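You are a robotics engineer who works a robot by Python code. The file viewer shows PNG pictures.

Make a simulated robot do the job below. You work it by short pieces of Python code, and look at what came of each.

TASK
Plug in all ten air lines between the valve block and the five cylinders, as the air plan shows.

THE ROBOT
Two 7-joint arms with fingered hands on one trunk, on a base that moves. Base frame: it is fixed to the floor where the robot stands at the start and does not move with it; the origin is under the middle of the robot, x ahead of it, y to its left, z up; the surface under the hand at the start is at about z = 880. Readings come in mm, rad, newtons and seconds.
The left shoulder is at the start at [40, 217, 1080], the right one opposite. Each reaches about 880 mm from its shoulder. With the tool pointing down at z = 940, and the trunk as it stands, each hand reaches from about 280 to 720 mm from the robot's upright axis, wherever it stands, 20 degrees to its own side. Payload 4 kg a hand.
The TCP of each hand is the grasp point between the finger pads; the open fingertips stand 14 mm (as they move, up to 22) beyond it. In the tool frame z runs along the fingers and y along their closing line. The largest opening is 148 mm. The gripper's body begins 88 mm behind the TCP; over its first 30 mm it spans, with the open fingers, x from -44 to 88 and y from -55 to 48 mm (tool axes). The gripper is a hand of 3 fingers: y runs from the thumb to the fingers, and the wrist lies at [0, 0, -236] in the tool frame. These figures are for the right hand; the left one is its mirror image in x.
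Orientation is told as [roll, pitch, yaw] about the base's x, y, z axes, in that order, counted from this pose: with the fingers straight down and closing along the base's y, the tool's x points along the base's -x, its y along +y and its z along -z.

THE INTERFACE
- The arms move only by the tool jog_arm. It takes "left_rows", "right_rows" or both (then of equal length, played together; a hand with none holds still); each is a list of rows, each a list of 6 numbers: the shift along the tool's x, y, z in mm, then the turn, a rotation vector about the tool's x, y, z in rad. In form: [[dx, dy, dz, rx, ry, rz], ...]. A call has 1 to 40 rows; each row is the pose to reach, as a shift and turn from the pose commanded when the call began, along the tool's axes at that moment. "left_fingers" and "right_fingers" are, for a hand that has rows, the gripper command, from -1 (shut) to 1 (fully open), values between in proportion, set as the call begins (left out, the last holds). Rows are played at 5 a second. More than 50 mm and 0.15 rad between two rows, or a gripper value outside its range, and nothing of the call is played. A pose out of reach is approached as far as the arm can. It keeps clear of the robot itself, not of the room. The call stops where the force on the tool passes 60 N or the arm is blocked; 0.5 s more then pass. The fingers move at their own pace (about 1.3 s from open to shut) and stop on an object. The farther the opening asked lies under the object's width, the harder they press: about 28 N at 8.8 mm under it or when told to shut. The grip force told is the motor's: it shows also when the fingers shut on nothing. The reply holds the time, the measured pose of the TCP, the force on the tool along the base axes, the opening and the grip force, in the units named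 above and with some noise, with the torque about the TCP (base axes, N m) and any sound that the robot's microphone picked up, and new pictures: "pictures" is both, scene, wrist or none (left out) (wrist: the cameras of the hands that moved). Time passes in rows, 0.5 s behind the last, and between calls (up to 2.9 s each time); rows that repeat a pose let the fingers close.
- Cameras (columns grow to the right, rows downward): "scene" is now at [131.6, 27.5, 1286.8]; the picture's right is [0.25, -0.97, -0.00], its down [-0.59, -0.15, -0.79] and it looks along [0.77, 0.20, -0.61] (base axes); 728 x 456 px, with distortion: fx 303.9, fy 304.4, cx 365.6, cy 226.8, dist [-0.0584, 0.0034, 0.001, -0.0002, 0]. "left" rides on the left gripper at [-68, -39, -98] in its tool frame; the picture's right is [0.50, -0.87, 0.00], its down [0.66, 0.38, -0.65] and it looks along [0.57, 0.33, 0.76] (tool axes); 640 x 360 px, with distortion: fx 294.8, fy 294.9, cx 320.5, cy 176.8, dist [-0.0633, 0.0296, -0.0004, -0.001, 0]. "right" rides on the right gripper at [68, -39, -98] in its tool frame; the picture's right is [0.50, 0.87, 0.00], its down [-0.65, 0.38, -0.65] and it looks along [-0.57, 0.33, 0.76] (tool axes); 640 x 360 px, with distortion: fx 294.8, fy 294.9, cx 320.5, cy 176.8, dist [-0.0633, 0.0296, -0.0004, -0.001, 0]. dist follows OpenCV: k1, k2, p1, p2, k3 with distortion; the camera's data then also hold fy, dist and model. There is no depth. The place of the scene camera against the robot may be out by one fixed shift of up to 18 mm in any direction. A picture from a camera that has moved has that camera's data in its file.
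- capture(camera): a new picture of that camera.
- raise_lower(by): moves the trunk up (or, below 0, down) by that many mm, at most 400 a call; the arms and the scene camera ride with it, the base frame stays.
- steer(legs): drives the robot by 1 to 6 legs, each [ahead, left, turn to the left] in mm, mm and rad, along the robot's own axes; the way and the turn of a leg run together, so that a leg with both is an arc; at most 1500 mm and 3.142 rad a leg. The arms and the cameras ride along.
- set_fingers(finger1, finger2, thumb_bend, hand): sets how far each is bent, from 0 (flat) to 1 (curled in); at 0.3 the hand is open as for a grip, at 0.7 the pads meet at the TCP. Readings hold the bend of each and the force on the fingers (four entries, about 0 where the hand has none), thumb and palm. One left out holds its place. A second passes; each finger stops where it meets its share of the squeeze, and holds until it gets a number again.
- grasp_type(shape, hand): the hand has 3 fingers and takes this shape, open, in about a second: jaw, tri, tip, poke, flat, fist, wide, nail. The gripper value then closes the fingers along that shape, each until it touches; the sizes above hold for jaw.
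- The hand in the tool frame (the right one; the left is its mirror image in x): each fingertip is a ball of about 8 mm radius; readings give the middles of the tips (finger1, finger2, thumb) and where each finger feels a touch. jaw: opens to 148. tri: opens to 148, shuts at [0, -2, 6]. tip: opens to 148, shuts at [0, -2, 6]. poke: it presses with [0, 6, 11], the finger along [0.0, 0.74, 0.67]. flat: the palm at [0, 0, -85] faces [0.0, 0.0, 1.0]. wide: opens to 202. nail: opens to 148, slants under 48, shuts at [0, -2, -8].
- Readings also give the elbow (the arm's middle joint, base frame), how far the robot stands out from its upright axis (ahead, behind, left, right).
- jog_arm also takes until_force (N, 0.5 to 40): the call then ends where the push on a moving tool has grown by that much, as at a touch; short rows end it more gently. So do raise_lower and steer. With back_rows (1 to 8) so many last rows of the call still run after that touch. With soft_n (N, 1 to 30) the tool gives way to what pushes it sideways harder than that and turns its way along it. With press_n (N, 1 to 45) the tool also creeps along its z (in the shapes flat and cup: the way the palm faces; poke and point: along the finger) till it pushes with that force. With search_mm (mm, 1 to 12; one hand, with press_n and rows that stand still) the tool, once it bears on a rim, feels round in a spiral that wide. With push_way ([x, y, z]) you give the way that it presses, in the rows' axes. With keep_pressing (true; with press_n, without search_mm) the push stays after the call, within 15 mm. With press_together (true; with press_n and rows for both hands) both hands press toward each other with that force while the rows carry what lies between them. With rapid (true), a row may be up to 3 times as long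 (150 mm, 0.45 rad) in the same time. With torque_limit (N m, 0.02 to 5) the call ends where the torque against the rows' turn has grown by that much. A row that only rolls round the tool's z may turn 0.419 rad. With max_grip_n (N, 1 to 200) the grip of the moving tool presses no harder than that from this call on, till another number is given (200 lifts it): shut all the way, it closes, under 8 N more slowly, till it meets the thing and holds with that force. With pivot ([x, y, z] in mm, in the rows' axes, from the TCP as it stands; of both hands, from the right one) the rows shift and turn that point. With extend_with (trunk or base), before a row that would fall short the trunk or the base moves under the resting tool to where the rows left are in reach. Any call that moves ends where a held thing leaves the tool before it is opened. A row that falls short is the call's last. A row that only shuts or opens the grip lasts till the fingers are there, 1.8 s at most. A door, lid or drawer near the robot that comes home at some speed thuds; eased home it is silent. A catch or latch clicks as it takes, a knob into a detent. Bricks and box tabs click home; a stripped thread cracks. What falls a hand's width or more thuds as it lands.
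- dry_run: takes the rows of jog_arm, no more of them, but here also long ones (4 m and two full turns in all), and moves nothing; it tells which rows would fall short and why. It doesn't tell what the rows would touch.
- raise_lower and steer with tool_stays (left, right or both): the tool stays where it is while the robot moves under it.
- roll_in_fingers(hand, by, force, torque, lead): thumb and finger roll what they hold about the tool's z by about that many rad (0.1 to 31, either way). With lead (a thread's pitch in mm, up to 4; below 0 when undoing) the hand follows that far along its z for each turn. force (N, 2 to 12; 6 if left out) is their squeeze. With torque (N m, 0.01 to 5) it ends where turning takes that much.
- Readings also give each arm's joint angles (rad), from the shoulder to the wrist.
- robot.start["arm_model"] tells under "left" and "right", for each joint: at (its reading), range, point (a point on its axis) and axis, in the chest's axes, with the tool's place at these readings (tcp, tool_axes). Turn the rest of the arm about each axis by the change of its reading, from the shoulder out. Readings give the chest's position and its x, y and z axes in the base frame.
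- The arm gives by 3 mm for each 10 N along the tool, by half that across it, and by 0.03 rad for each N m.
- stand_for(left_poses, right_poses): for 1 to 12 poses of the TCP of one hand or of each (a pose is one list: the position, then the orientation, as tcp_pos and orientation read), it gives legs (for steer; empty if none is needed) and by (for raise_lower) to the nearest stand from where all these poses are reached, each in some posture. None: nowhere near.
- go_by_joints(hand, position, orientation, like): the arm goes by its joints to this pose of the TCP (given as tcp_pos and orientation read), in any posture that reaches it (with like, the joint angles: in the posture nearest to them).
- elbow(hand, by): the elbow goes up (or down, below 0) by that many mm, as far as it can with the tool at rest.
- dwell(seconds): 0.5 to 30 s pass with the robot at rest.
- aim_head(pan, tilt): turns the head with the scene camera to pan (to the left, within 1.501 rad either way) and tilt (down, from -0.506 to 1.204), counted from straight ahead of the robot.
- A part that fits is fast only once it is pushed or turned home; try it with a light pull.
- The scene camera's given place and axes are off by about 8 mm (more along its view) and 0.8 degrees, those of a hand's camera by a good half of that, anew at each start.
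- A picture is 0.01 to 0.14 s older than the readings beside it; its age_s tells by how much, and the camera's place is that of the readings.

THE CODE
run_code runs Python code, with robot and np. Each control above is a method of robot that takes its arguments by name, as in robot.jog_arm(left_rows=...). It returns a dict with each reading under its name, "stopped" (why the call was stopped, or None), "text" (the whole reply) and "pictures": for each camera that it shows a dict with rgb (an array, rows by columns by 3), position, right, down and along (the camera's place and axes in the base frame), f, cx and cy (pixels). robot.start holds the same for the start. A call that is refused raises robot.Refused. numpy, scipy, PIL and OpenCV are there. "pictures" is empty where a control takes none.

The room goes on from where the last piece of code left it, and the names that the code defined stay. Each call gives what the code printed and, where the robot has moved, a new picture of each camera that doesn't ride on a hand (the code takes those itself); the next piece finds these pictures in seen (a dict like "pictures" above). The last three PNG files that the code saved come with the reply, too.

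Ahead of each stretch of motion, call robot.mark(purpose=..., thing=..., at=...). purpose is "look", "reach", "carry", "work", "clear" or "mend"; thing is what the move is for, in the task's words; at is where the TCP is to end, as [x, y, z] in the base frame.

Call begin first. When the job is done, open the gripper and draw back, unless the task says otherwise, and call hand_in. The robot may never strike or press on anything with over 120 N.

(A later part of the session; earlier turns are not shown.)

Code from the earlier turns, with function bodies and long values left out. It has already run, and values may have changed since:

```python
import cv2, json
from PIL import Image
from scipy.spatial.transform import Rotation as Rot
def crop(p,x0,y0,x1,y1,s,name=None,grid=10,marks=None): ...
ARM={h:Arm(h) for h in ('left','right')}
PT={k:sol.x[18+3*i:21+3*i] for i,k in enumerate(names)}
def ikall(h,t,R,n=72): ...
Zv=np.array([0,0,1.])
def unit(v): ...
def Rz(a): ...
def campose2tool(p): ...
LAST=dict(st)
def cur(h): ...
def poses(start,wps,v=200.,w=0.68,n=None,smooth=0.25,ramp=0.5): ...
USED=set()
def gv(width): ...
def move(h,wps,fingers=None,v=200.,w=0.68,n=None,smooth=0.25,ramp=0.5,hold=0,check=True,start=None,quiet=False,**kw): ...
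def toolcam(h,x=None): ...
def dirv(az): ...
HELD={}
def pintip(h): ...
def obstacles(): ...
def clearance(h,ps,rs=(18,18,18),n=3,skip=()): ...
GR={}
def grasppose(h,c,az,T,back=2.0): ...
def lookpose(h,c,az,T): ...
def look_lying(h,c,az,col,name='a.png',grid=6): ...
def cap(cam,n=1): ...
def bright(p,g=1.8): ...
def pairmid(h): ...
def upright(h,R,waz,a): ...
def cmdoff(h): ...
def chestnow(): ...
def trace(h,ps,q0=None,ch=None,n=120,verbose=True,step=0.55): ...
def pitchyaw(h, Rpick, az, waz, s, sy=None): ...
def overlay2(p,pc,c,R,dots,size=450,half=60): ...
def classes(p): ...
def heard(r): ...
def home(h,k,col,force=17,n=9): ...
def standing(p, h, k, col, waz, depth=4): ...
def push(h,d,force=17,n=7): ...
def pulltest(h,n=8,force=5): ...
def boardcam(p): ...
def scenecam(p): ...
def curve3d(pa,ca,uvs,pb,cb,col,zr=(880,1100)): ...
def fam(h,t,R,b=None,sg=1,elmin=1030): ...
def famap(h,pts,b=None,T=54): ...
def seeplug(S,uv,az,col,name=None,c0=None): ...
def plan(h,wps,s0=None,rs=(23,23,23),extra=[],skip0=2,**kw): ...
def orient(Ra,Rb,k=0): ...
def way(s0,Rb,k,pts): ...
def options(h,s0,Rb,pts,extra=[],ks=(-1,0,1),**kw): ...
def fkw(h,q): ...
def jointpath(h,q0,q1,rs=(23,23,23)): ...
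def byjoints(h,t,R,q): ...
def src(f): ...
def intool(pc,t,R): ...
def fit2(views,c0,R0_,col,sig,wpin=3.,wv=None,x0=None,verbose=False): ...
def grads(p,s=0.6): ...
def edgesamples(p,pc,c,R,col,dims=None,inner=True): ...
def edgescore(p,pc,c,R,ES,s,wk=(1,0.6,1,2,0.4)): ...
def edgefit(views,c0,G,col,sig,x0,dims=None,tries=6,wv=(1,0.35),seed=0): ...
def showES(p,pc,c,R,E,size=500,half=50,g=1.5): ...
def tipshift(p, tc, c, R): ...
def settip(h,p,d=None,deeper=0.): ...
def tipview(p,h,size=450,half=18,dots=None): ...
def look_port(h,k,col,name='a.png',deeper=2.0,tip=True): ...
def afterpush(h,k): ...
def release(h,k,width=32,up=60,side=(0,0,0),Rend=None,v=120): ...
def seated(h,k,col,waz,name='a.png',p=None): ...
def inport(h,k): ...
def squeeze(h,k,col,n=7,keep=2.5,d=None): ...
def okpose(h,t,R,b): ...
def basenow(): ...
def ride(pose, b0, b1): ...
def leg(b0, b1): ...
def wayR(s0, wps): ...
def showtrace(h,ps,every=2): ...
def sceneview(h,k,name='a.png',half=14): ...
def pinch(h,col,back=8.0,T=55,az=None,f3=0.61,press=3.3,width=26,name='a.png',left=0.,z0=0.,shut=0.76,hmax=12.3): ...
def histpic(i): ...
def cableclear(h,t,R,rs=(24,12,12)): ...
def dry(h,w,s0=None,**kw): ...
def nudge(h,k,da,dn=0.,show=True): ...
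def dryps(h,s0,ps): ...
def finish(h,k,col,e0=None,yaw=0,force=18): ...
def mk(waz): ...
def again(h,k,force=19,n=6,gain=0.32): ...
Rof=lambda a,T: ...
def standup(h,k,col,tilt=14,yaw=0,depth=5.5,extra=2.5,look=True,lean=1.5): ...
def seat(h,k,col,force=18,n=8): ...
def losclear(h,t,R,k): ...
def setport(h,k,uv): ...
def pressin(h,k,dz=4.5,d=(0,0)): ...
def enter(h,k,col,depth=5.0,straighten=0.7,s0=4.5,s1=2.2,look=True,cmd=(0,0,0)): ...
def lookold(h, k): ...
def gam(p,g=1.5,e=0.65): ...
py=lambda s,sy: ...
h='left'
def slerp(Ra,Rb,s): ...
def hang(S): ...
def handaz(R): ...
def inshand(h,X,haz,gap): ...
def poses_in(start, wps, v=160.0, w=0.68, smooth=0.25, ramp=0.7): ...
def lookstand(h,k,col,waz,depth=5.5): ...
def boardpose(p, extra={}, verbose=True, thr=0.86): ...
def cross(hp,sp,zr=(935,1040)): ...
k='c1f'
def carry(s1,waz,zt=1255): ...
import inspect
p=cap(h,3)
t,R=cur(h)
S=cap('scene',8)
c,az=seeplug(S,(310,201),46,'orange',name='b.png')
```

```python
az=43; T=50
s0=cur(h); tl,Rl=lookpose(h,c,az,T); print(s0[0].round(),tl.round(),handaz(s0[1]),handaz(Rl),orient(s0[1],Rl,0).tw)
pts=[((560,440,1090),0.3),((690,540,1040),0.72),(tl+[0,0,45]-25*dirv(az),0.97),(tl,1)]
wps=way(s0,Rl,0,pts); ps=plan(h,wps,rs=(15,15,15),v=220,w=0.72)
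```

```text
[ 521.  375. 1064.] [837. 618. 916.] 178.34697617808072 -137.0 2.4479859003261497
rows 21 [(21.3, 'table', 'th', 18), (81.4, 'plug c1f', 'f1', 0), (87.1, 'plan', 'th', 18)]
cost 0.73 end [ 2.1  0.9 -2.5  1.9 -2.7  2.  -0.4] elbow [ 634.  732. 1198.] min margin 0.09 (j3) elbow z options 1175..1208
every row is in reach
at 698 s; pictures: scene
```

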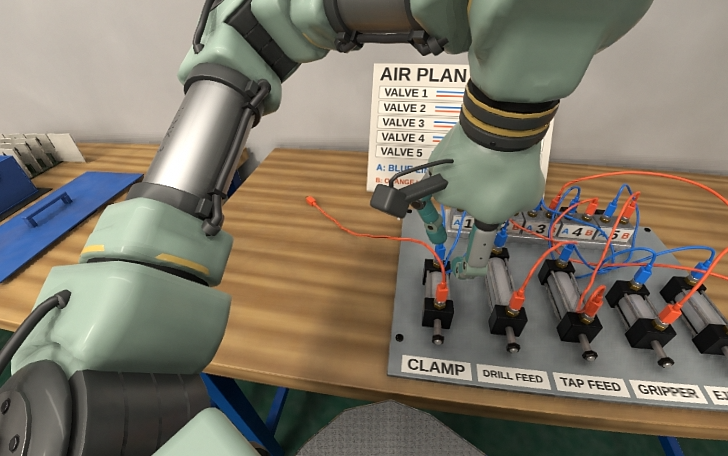

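```python
robot.mark(purpose='reach',thing='other plug of the orange air line',at=grasppose(h,c,az,T,7.5)[0].round().tolist())
r=move(h,wps,fingers=gv(26),v=220,w=0.72)
print(r['left_joint angles'])
c2,az2=look_lying(h,c,az,'orange')
```

```text
stopped: None | t 703.6 | chest [151.0, 466.6, 1085.9]
tcp_pos [835.1, 617.3, 916.4]; orientation [0.539, -0.721, 0.018]; ft_force [0.4, -0.7, -0.1]; wrist_torque [-0.01, -0.01, 0.0]; grip_width 26.1; gripper_force 0.0; bend [0.63, 0.63, 0.63]; finger forces [0.0, 0.0, 0.0, 0.1, 0.1, 0.0]; fingertips [[-18.1, 9.6, 5.6], [17.5, 9.6, 5.9], [0.1, -20.7, 5.9]]; joint angles [2.204, 0.867, -2.56, 1.941, -2.642, 1.922, -0.358]; elbow [631.9, 722.8, 1213.4]
  * left joints allow a turn about the tool's z of: [2.618, -3.491]
[2.204, 0.867, -2.56, 1.941, -2.642, 1.922, -0.358]
plug [855.7 635.8 885.6] az 41.2 {'x': [5.59, 0.25, 0.21, -0.01, 0.01, -0.03], 'n': '', 'rms': 231.6}
at 704 s; pictures: scene, a.png
```

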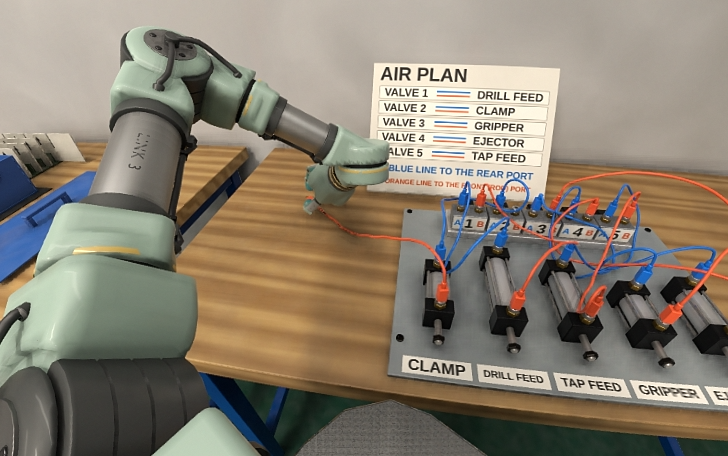

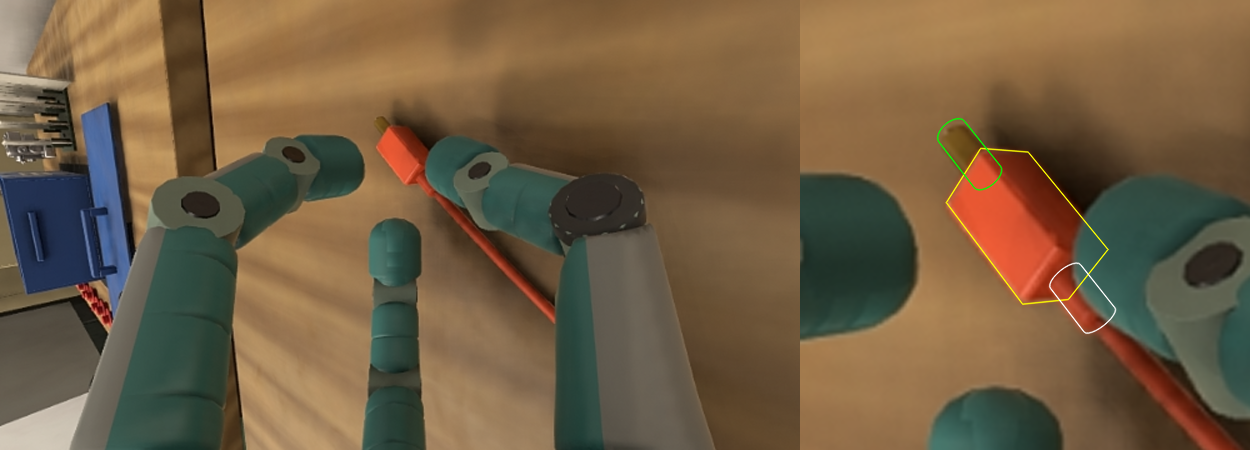

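```python
robot.mark(purpose='reach',thing='other plug of the orange air line',at=grasppose(h,c2,az2,T,7.5)[0].round().tolist())
p=pinch(h,'orange',back=7.5,T=50,width=24,press=3.2)
print(LAST['left_joint angles'])
```

```text
down None F [1.0, 0.4, 6.1] [0.0, 1.0, 0.0, 0.1, 5.0, 0.0] tip heights [ 9.7 11.3] [None, [23.9, 9.4, 11.8], [4.6, -19.2, 13.4]]
shut F [0.5, -0.3, -0.1] [0.0, 8.1, 0.1, 0.0, 8.2, 0.1] [[-21.8, 11.1, 6.1], [12.1, 10.6, 6.4], [-0.5, -9.4, 6.0]]
pinch in plug frame [-6.2  0.4  0.7] turn [0.03 0.04 0.  ] third [11.5 -3.6 24. ] pair gap 23.6 pin [-9.7  9.3 30.3]  230.7
[2.171, 0.911, -2.58, 1.925, -2.695, 1.859, -0.351]
at 707 s; pictures: scene, a.png
```

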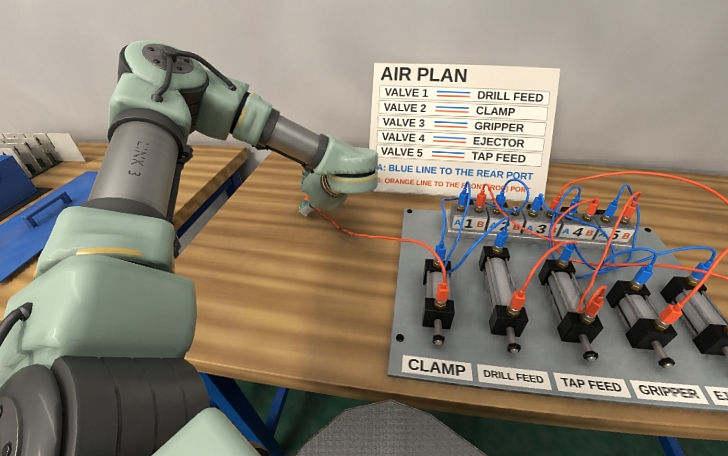

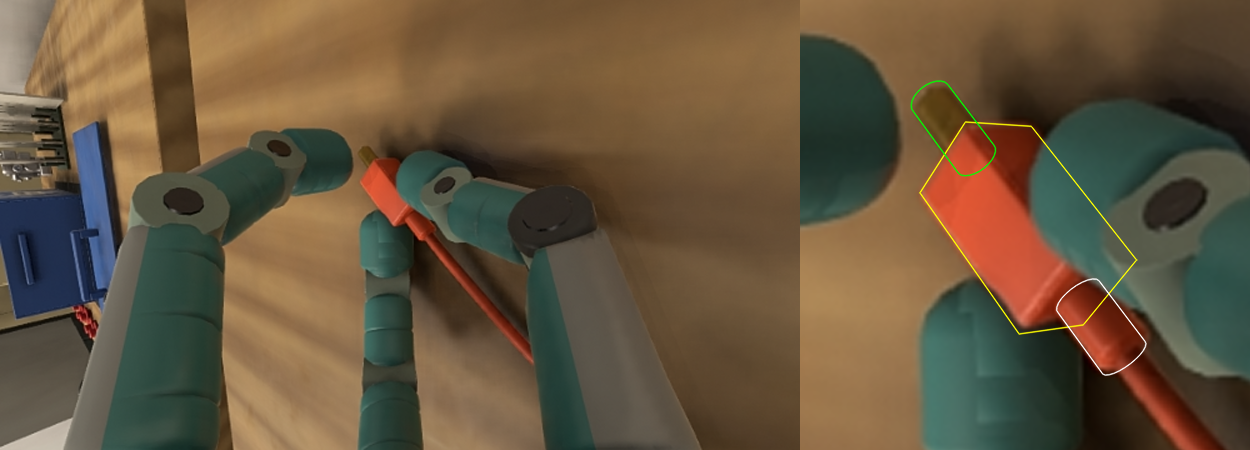

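```python
k='v2B'; print(PT[k],PT['v2A'],PT['v3A'],PT['c1f'],PT['c1r'],PT['c2r'])
print([(o_[0],np.round(o_[1]),np.round(o_[3])) for o_ in obstacles() if 'plan' in o_[0]])
c_,Rb=chestnow(); lim=ARM[h].lim
for haz in (35,45,55,65):
    t,R,wz=inshand(h,PT[k],haz,11); q,el,D=ikall(h,Rb.T@(t-c_),Rb.T@R,120)
    m=np.minimum(q-lim[:,0],lim[:,1]-q).min(1) if len(q) else [np.nan]
    t2,R2,_=inshand(h,PT[k],haz,-5)
    print(haz,t.round(),round(wz),len(q),round(D),np.round(np.max(m),2),clearance(h,[(t,R),(t2,R2)],(18,18,18),4))
S=cap('scene',8); Image.fromarray(crop(bright(S,1.3),420,160,600,320,6)).save('a.png')
```

```text
[752.55208152 208.16563189 951.29339832] [755.45303031 242.05516318 951.30777136] [749.65172444 174.29730226 951.31370436] [538.33955085 376.23615042 943.51020376] [618.0053074  369.45540337 943.51747312] [654.05805686 265.80299616 943.49277426]
[('plan', array([ 962.,  290., 1011.]), array([  8., 212., 149.]))]
35 [761. 210. 994.] 33 0 674 nan [(2.4, 'plug v3A', 'th', 1), (5.8, 'plug v2A', 'f2', 1), (5.9, 'port v2B', 'f1', 1), (16.5, 'valves', 'f1', 1)]
45 [761. 212. 994.] 43 0 649 nan [(5.1, 'plug v3A', 'th', 1), (5.6, 'port v2B', 'f1', 1), (6.4, 'plug v2A', 'f1', 1), (16.5, 'valves', 'f1', 1)]
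55 [760. 213. 994.] 53 109 624 0.69 [(1.8, 'plug v2A', 'f1', 1), (5.6, 'port v2B', 'f1', 1), (8.2, 'plug v3A', 'th', 1), (16.5, 'valves', 'f1', 1)]
65 [759. 214. 994.] 63 115 597 0.92 [(-2.9, 'plug v2A', 'f1', 1), (6.0, 'port v2B', 'f1', 1), (8.1, 'plug v1B', 'f1', 1), (11.5, 'plug v3A', 'th', 1)]
at 707 s; pictures: a.png
```

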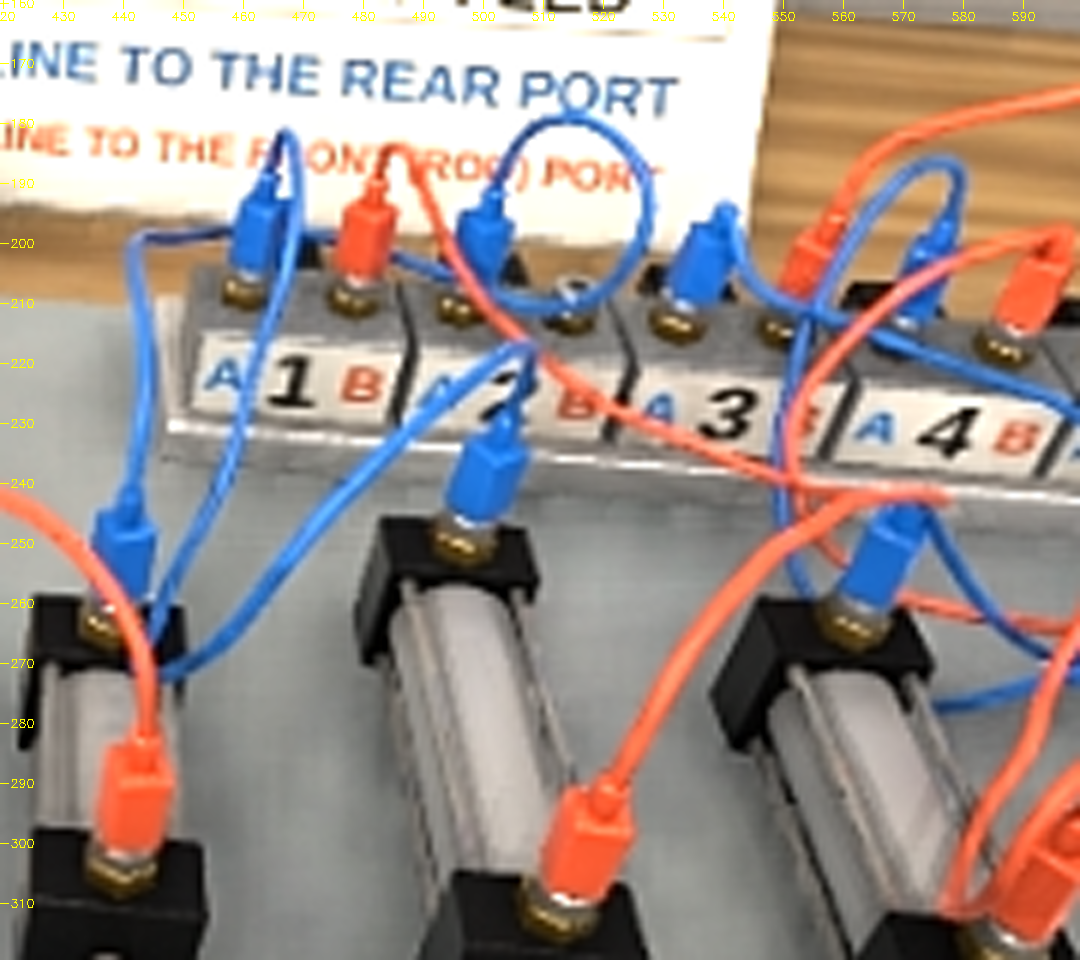

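```python
s0=campose2tool(GR[h]['ph']) if 'ph' in GR[h] else cur(h)
Rpick=s0[1]
def carrypts(haz,hi=1180):
    t,R,wz=inshand(h,PT[k],haz,11); t=t+[3,0,0]
    O_=lambda s,sy=None:pitchyaw(h,Rpick,az2,wz,s,sy)
    return [(s0[0]+[-6,-6,22],Rpick),((815,590,975),O_(0.08)),((750,490,1085),O_(0.3)),((690,370,hi),O_(0.45)),((700,265,hi),O_(0.58)),((748,220,1090),O_(0.8)),(t+[0,0,30],O_(1)),(t,R)]
for haz in (45,48,50,52):
    wps=wayR(s0,carrypts(haz)); ps=poses(s0,wps,v=170,w=0.6); t,R=ps[-1]
    q,el,D=ikall(h,Rb.T@(t-c_),Rb.T@R,120); print(haz,len(ps),round(D),dryps(h,s0,ps),clearance(h,ps[-3:],(18,18,18),3)); trace(h,ps)
```

```text
45 24 652 every row is in reach [(8.6, 'plug v2A', 'f1', 1), (11.3, 'plug v3A', 'th', 2), (20.7, 'port v2B', 'f1', 2)]
no solution at 19 D 650
48 24 644 every row is in reach [(7.5, 'plug v2A', 'f1', 2), (12.1, 'plug v3A', 'th', 2), (20.7, 'port v2B', 'f1', 2)]
no solution at 20 D 647
50 24 639 every row is in reach [(6.6, 'plug v2A', 'f1', 2), (12.6, 'plug v3A', 'th', 2), (20.6, 'port v2B', 'f1', 2)]
cost 0.59 end [ 1.7  0.3 -1.7  0.5 -1.4  2.  -1.1] elbow [ 638.  494. 1146.] min margin 0.05 (j3) elbow z options 1100..1175
52 24 634 every row is in reach [(5.7, 'plug v2A', 'f1', 2), (13.1, 'plug v3A', 'th', 2), (20.6, 'port v2B', 'f1', 2)]
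cost 0.59 end [ 1.8  0.3 -1.7  0.6 -1.4  1.9 -0.9] elbow [ 643.  509. 1148.] min margin 0.05 (j3) elbow z options 1086..1187
at 707 s; pictures: scene
```

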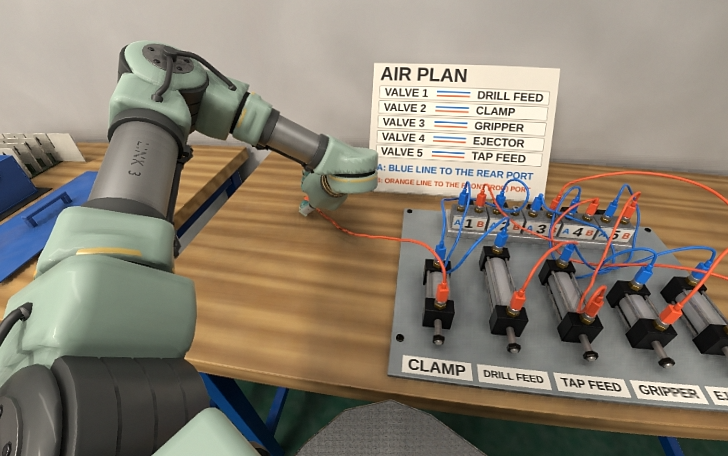

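```python
def carrypts(haz,hi=1185,gap=22):
    t,R,wz=inshand(h,PT[k],haz,gap); t=t+[4,0,0]
    O_=lambda s,sy=None:pitchyaw(h,Rpick,az2,wz,s,sy)
    return [(s0[0]+[-6,-6,22],Rpick),((815,590,975),O_(0.08)),((750,490,1085),O_(0.3)),((690,370,hi),O_(0.45)),((702,265,hi),O_(0.58)),((752,222,1095),O_(0.8)),(t+[2,1,28],O_(0.97)),(t,R)],wz
pts,wz=carrypts(48); wps=wayR(s0,pts); ps=poses(s0,wps,v=160,w=0.55)
print(len(ps),dryps(h,s0,ps),clearance(h,ps[3:],(18,18,18),3),[round(np.linalg.norm(p_[0]-PT['c1f']-[0,0,35])) for p_ in ps])
robot.mark(purpose='carry',thing='orange air line plug to valve 2 port B',at=ps[-1][0].round().tolist())
r=move(h,wps,v=160,w=0.55,start=s0)
look_port(h,k,'orange')
S=cap('scene',8); Image.fromarray(crop(bright(S,1.3),400,130,620,330,5)).save('b.png')
```

```text
25 every row is in reach [(9.9, 'plug v2A', 'f1', 21), (20.5, 'plug v3A', 'th', 21), (31.3, 'port v2B', 'f1', 21)] [407, 394, 374, 353, 332, 312, 294, 279, 266, 256, 249, 246, 246, 251, 257, 266, 274, 280, 281, 283, 284, 284, 282, 281, 281]
stopped: None | t 712.4 | chest [151.1, 465.7, 1087.1]
tcp_pos [762.0, 210.4, 1006.8]; orientation [-0.371, 0.555, 0.197]; ft_force [-0.2, -0.1, 0.0]; wrist_torque [0.03, 0.02, 0.01]; grip_width 16.0; gripper_force 8.4; bend [0.61, 0.66, 0.69]; finger forces [0.0, 8.1, 0.1, 0.0, 8.3, 0.1]; fingertips [[-21.8, 11.1, 6.1], [11.8, 10.0, 5.7], [-0.5, -9.4, 6.0]]; joint angles [1.766, 0.279, -1.693, 0.433, -1.463, 2.058, -1.127]; elbow [635.5, 486.4, 1152.6]
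  * left_touch: [-, [8.6, 6.7, 5.8], [2.4, -4.7, 5.7]]
  * left joints allow a turn about the tool's z of: [1.745, -4.189]
pinch in plug frame [-6.7  0.6  1. ] turn [0.01 0.   0.03] third [12.  -4.1 23.2] pair gap 23.0 pin [-10.5   9.9  29.8]  226.6
ports {'v2B': [0.1, -0.1]} shift [ 0.2 -1.8 -0. ] [-0.0003 -0.0001  0.0001]
tip (-1.5, -0.5, [-1.6, -0.4]) pin - port [ 2.5 -1.6 22.6] axis [ 0.01   0.044 -0.999] tilt 38.0 port seen True
at 712 s; pictures: scene, a.png, b.png
```

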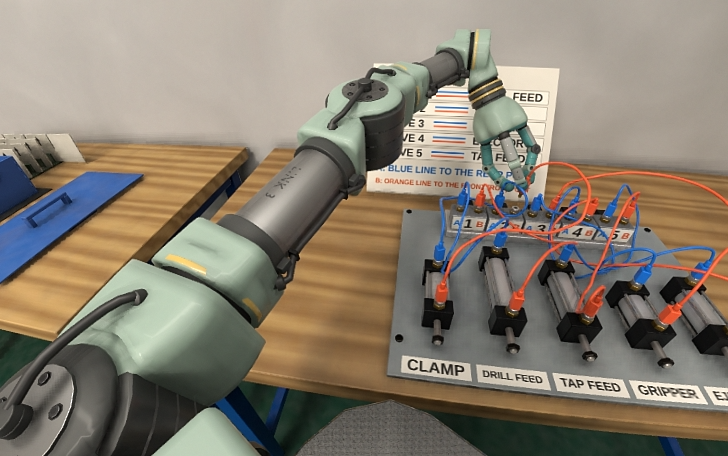

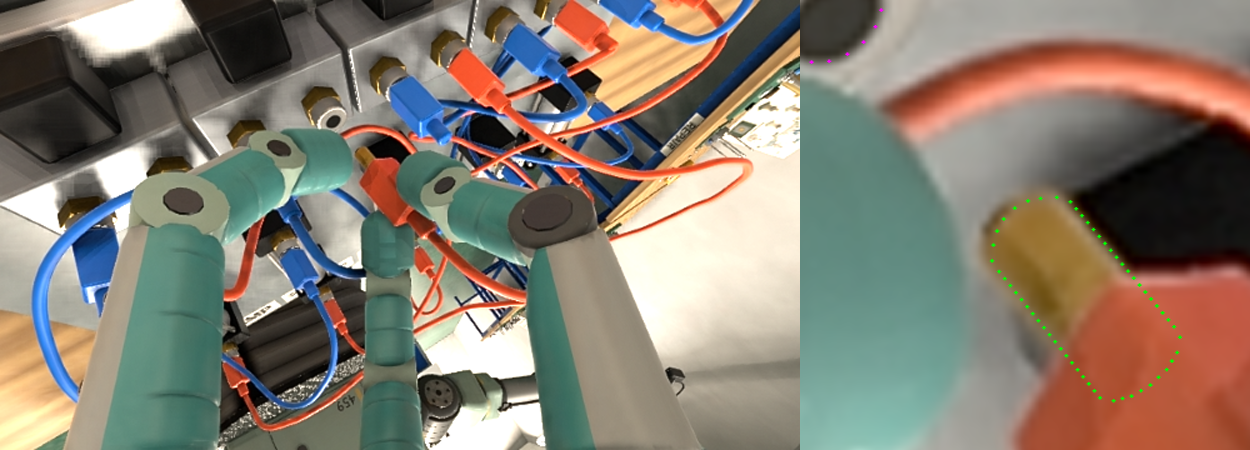

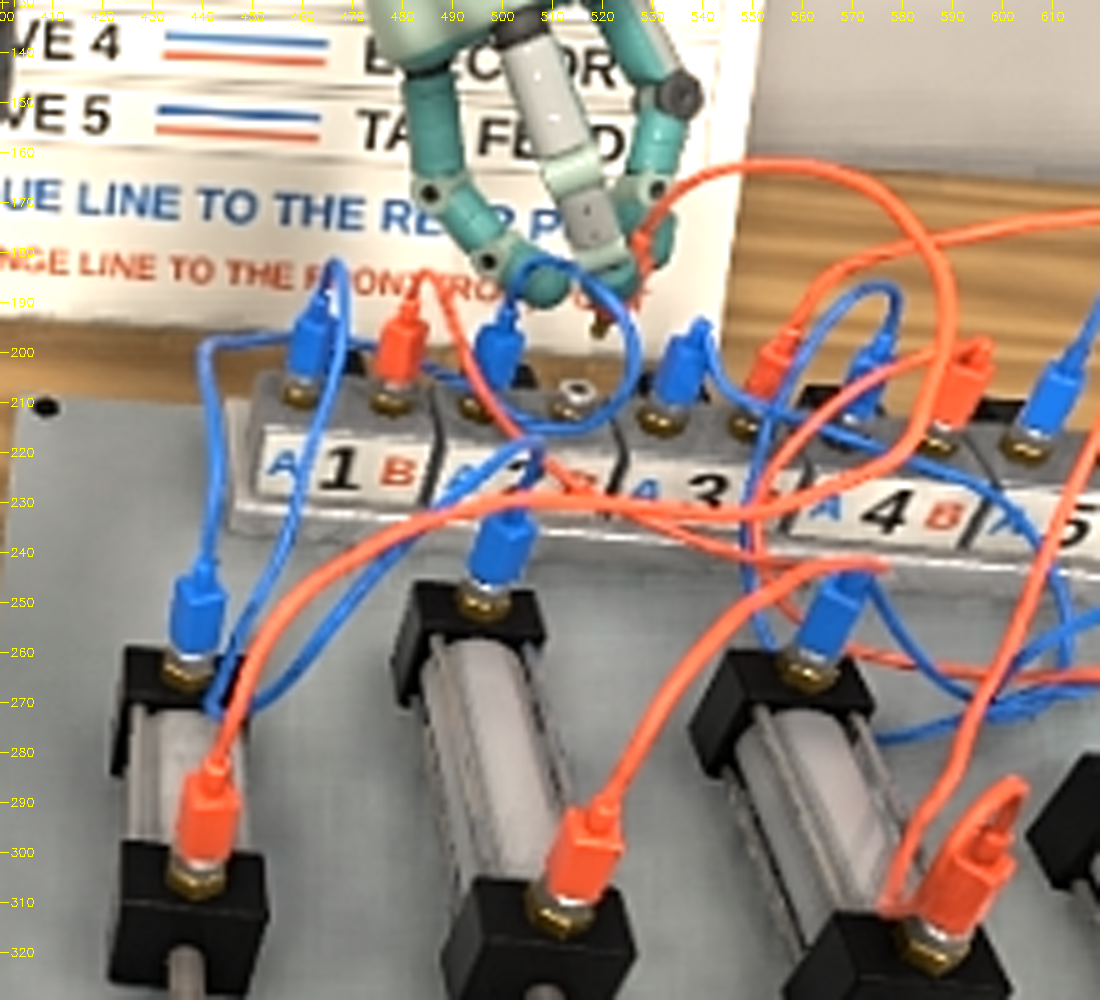

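```python
t,R=GR[h]['pose']; ax=R@HELD[h][1][:,0]
Rn=Rot.from_rotvec(Rot.align_vectors([-Zv],[ax])[0].as_rotvec()*0.5).as_matrix()@R
v=Rn@unit(pintip(h)-toolcam(h)['position']); print(v.round(2))
goal=PT[k]-v*5+[0,0,6]; tn=goal-Rn@pintip(h); print((goal-PT[k]).round(1),clearance(h,[(tn,Rn),(PT[k]+[0,0,-5]-Rn@pintip(h),Rn)],(24,16,10),4))
robot.mark(purpose='carry',thing='orange air line plug to valve 2 port B',at=tn.round().tolist())
r=move(h,[(tn,Rn)],v=30,start=(t,R),ramp=0.3,until_force=3)
look_port(h,k,'orange',deeper=1.0)
```

```text
[-0.8  -0.17 -0.58]
[4.  0.9 8.9] [(6.5, 'plug v2A', 'f1', 1), (7.8, 'port v2B', 'f1', 1), (11.9, 'plug v3A', 'th', 1), (13.3, 'valves', 'f1', 1)]
stopped: None | t 714.5 | chest [151.0, 465.9, 1087.1]
tcp_pos [762.5, 216.8, 993.0]; orientation [-0.4, 0.566, 0.18]; ft_force [-0.8, 0.6, 0.5]; wrist_torque [0.03, 0.02, 0.0]; grip_width 16.0; gripper_force 8.1; bend [0.61, 0.66, 0.69]; finger forces [0.0, 8.1, 0.0, 0.0, 8.2, 0.0]; fingertips [[-21.8, 11.1, 6.1], [13.0, 10.0, 5.9], [-0.5, -9.4, 6.0]]; joint angles [1.737, 0.349, -1.649, 0.557, -1.435, 1.965, -1.054]; elbow [646.2, 508.7, 1143.6]
  * left_touch: [-, [10.2, 6.0, 5.3], [3.2, -5.2, 5.8]]
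  * left joints allow a turn about the tool's z of: [1.92, -4.014]
pinch in plug frame [-6.7  0.6  1.1] turn [ 0.01 -0.04  0.03] third [13.3 -4.5 23. ] pair gap 23.6 pin [-10.6  10.3  29.2]  223.6
ports {'v2B': [-0.1, 0.0]} shift [ 0.1  0.  -0.2] [ 0.0003 -0.     -0.0001]
tip (-1.0, -0.9, [-1.1, 0.7, 3.8]) pin - port [3.8 4.  9.4] axis [ 0.031  0.047 -0.998] tilt 39.0 port seen True
at 714 s; pictures: scene, a.png
```

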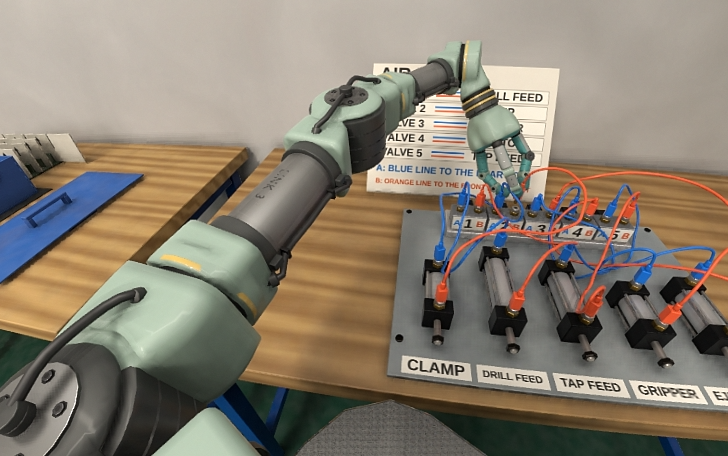

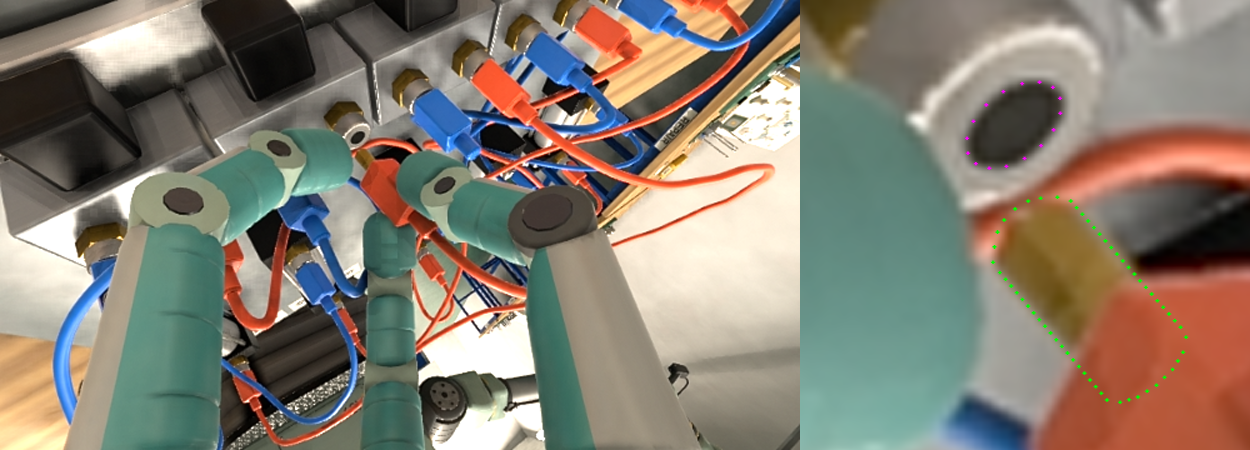

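```python
print(cmdoff(h).round(1))
robot.mark(purpose='work',thing='orange air line plug into valve 2 port B',at=(PT[k]+[6,3,27]).round().tolist())
enter(h,k,'orange',straighten=0.5); print(LAST['left_joint angles'],cmdoff(h).round(1))
```

```text
[ 0.2 -1.5 -0.7]
rows 11 stopped: stopped in row 11 (left hand): F [0.4, -1.3, 1.3] [0.1, 7.6, 0.0, 0.0, 9.1, 0.0] []
pinch in plug frame [-6.9  0.3  1.2] turn [ 0.   -0.09 -0.  ] third [14.3 -4.3 21.9] pair gap 23.6 pin [-12.1  10.4  28.3]  233.7
ports {} shift [ 0.1 -0.7 -0.1] [0. 0. 0.]
pin - port [ 0.3  0.4 -3.1] axis [ 0.082  0.052 -0.995] tilt 40.0 port seen False
[1.709, 0.384, -1.614, 0.644, -1.415, 1.89, -0.988] [-1.2 -1.2 -0.2]
at 717 s; pictures: scene, a.png
```

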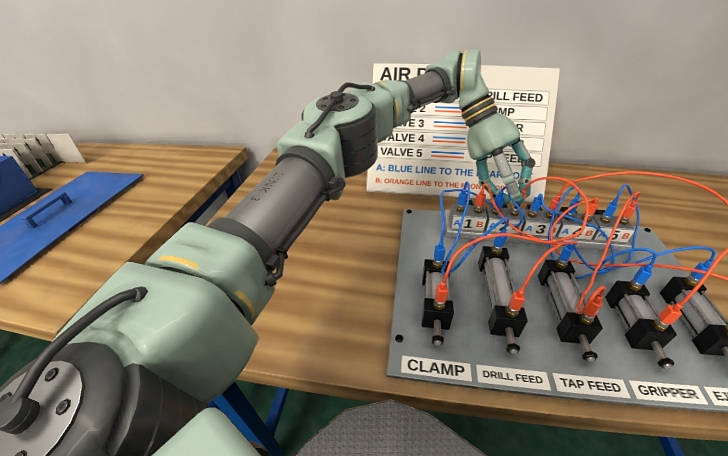

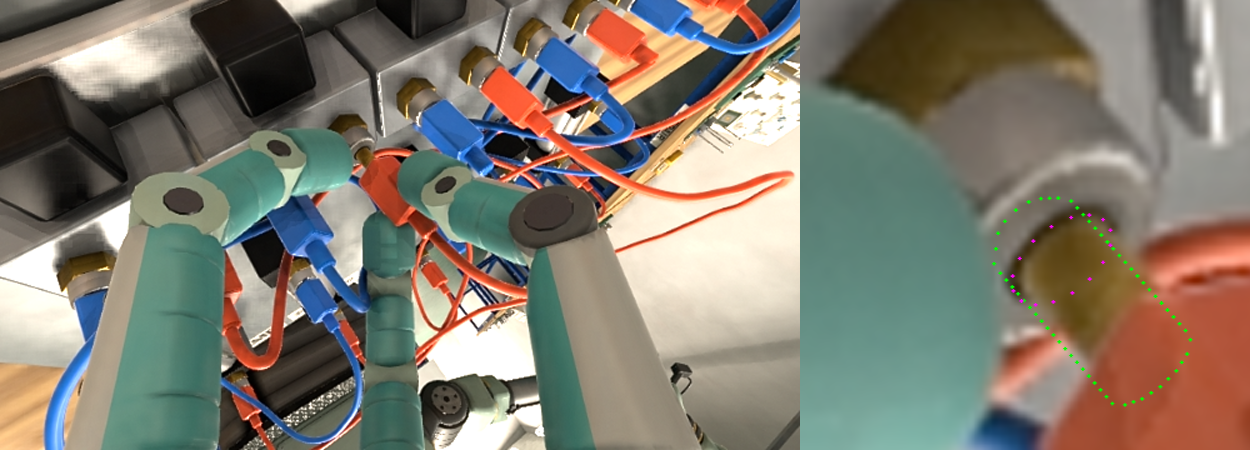

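```python
inport(h,k); GR[h]['e'][2]=-2.6
t,R=GR[h]['pose']; Rw=R@HELD[h][1]; wz=np.degrees(np.arctan2(Rw[1,2],Rw[0,2])); print('wz',wz,handaz(R))
standup(h,k,'orange',depth=5.0,extra=2.2,lean=0.5,yaw=float(np.clip(43-wz,-5,3))); inport(h,k)
print(LAST['left_joint angles'])
t,R=GR[h]['pose']; print('tips',(t+np.array(LAST[h+'_fingertips'])@R.T-PT[k]).round(1).tolist(),cmdoff(h).round(1))
S=cap('scene',8); Image.fromarray(crop(bright(S,1.3),470,160,570,240,10)).save('b.png')
```

```text
in the port: [-0.1  0.4 -3.4] moved along the view 0.5
wz 47.58365904332565 49.01230533006458
shift of the pinch [ 2.6  2.1 -4.6] waz 48
stopped: None F [0.3, -2.0, 5.1] [0.0, 8.4, 0.0, 0.1, 9.7, 0.0] []
pinch in plug frame [-6.   0.5  2.4] turn [-0.   -0.11  0.  ] third [ 4.5 -4.2 30.2] pair gap 23.6 pin [-1.   4.  34.7]  164.6
ports {'v2B': [0.0, 0.0]} shift [-0.3 -0.6  0.1] [ 0.      0.0001 -0.    ]
pin - port [-1.5  1.3 -5.1] axis [ 0.071  0.071 -0.995] tilt 15.0 port seen True
in the port: [ 0.1  1.2 -3.1] moved along the view -2.6
[1.845, 0.222, -1.845, 0.63, -1.639, 1.976, -0.991]
tips [[23.2, 17.3, 18.6], [-9.7, 9.2, 26.6], [7.7, -6.8, 26.0]] [ 0.3  0.4 -2. ]
at 720 s; pictures: scene, a.png, b.png
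```

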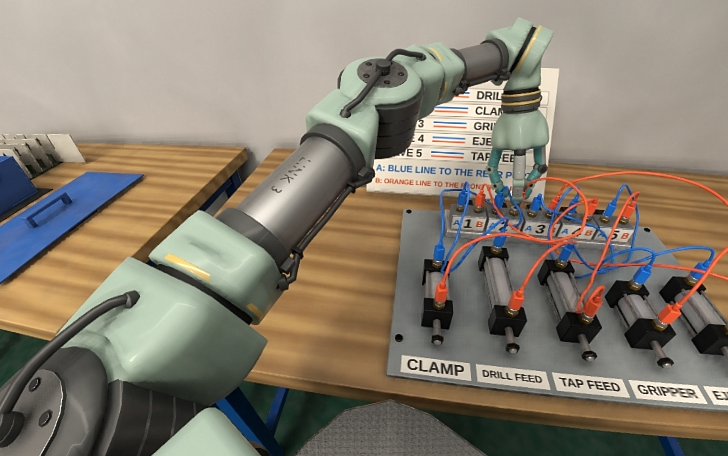

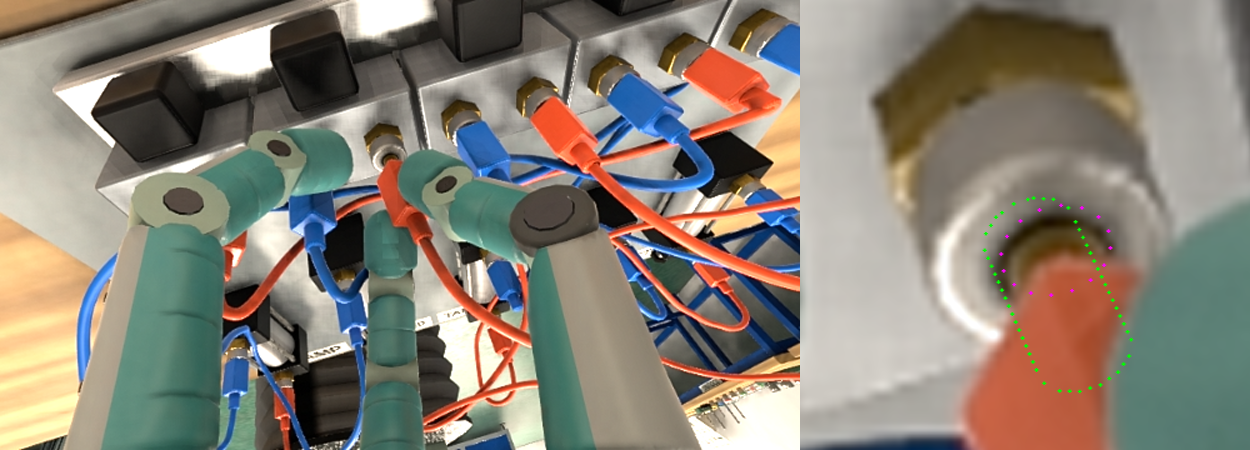

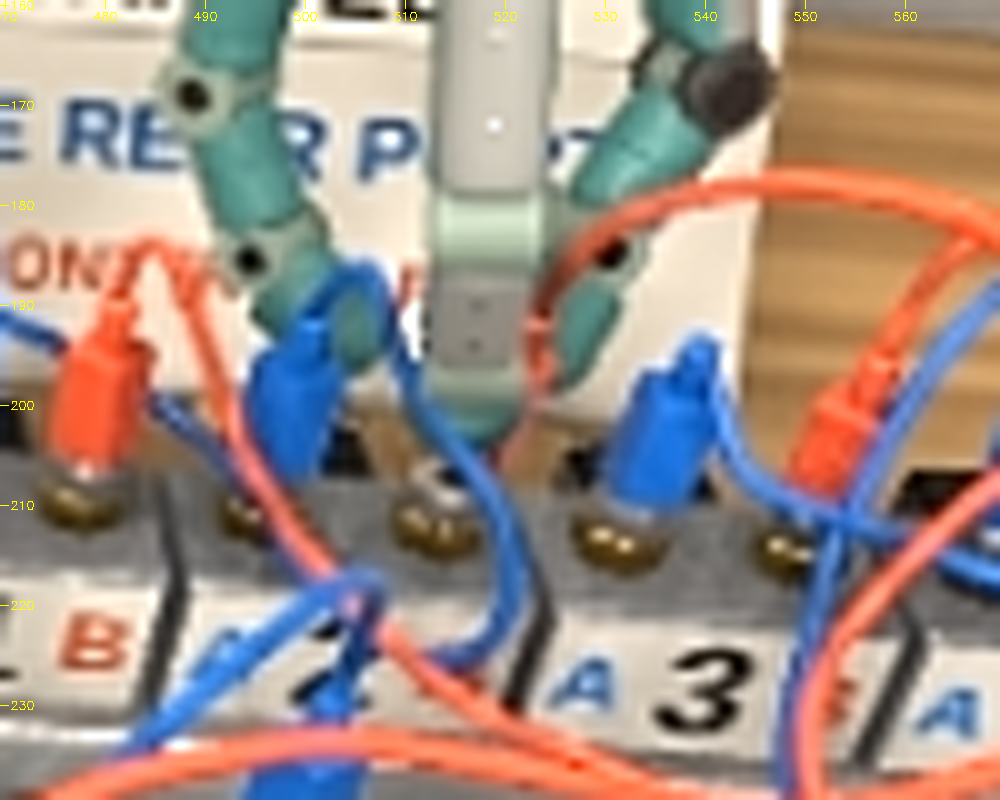

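```python
seat(h,k,'orange',force=19,n=7); print(k in USED)
```

```text
pinch - port [-2.5 -0.3 26.1] shift [ 1.3 -0.3] 1.6
stopped: None F [1.5, 1.1, -0.1] [15.3, 17.1, 0.1, 0.0, 17.1, 0.0] [[-0.6, 2.1, 4.6], [13.1, 9.3, 5.1], [-0.1, -10.7, 4.9]] []
tips - port [[7.1, 5.0, 24.0], [-7.8, 9.1, 25.6], [9.6, -7.5, 25.4]] cmd [ 0.8 -1.1  0.5]
stopped: None t 723.4 dz -7.1 F [3.1, 1.0, 13.5] [25.3, 25.5, 0.0, 0.1, 27.0, 0.0] ['heard: snap']
tips - port [[9.7, 4.8, 16.0], [-3.1, 8.9, 17.1], [12.2, -5.7, 16.4]] cmd [-0.5 -1.3 -8.3]
True
at 723 s; pictures: scene, a.png
```

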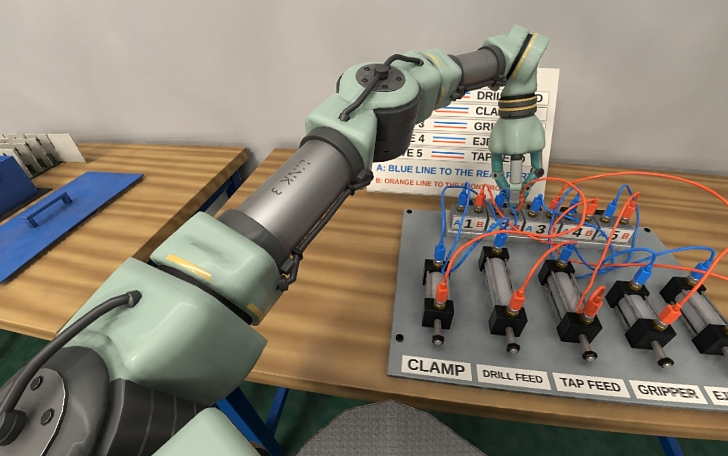

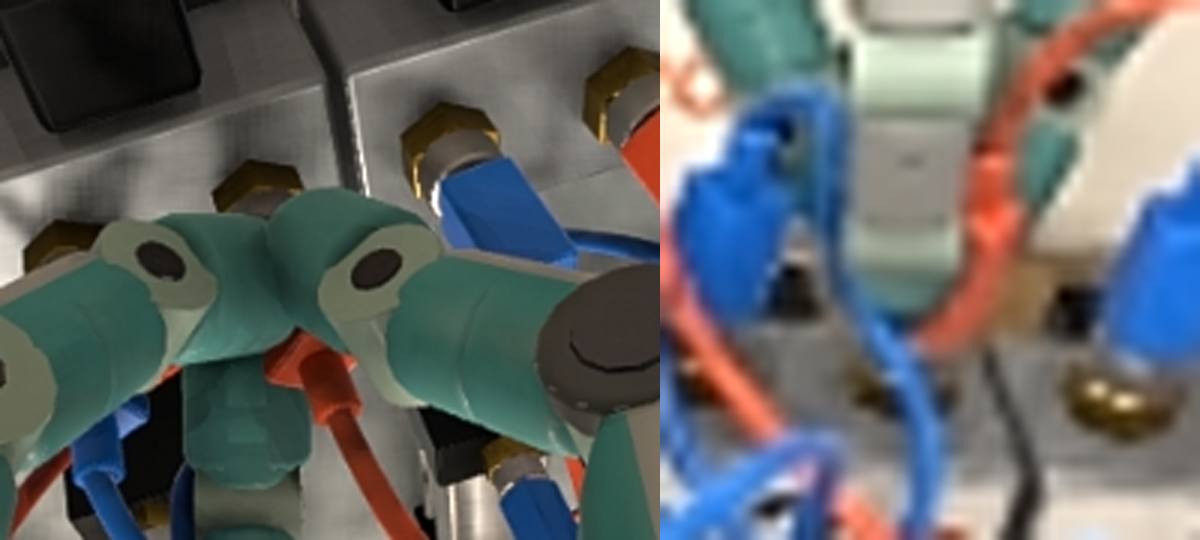

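```python
t,R=cur(h)
robot.mark(purpose='clear',thing='orange air line plug in valve 2 port B',at=(t+[0,28,105]).round().tolist())
r=release(h,k,width=24,up=105,side=(0,28,0))
seated(h,k,'orange',43)
p=cap(h,8); Image.fromarray(cv2.resize(bright(p,1.3)['rgb'],(1600,900),interpolation=cv2.INTER_CUBIC)).save('b.png'); PV=p
S=cap('scene',10); Image.fromarray(crop(bright(S,1.3),400,150,728,350,5)).save('c.png')
```

```text
stopped: None t 726.4 F [-0.6, -0.5, 0.8] [0.0, 0.1, 0.0, 0.0, 0.1, 0.0] []
gap under the plug [ 0.2 -0.2  1.4] {'x': [-1.4, -0.26, 0.01, -0.05, -0.04, -0.0], 'n': '', 'rms': 153.0}
at 726 s; pictures: scene, a.png, b.png, c.png
```

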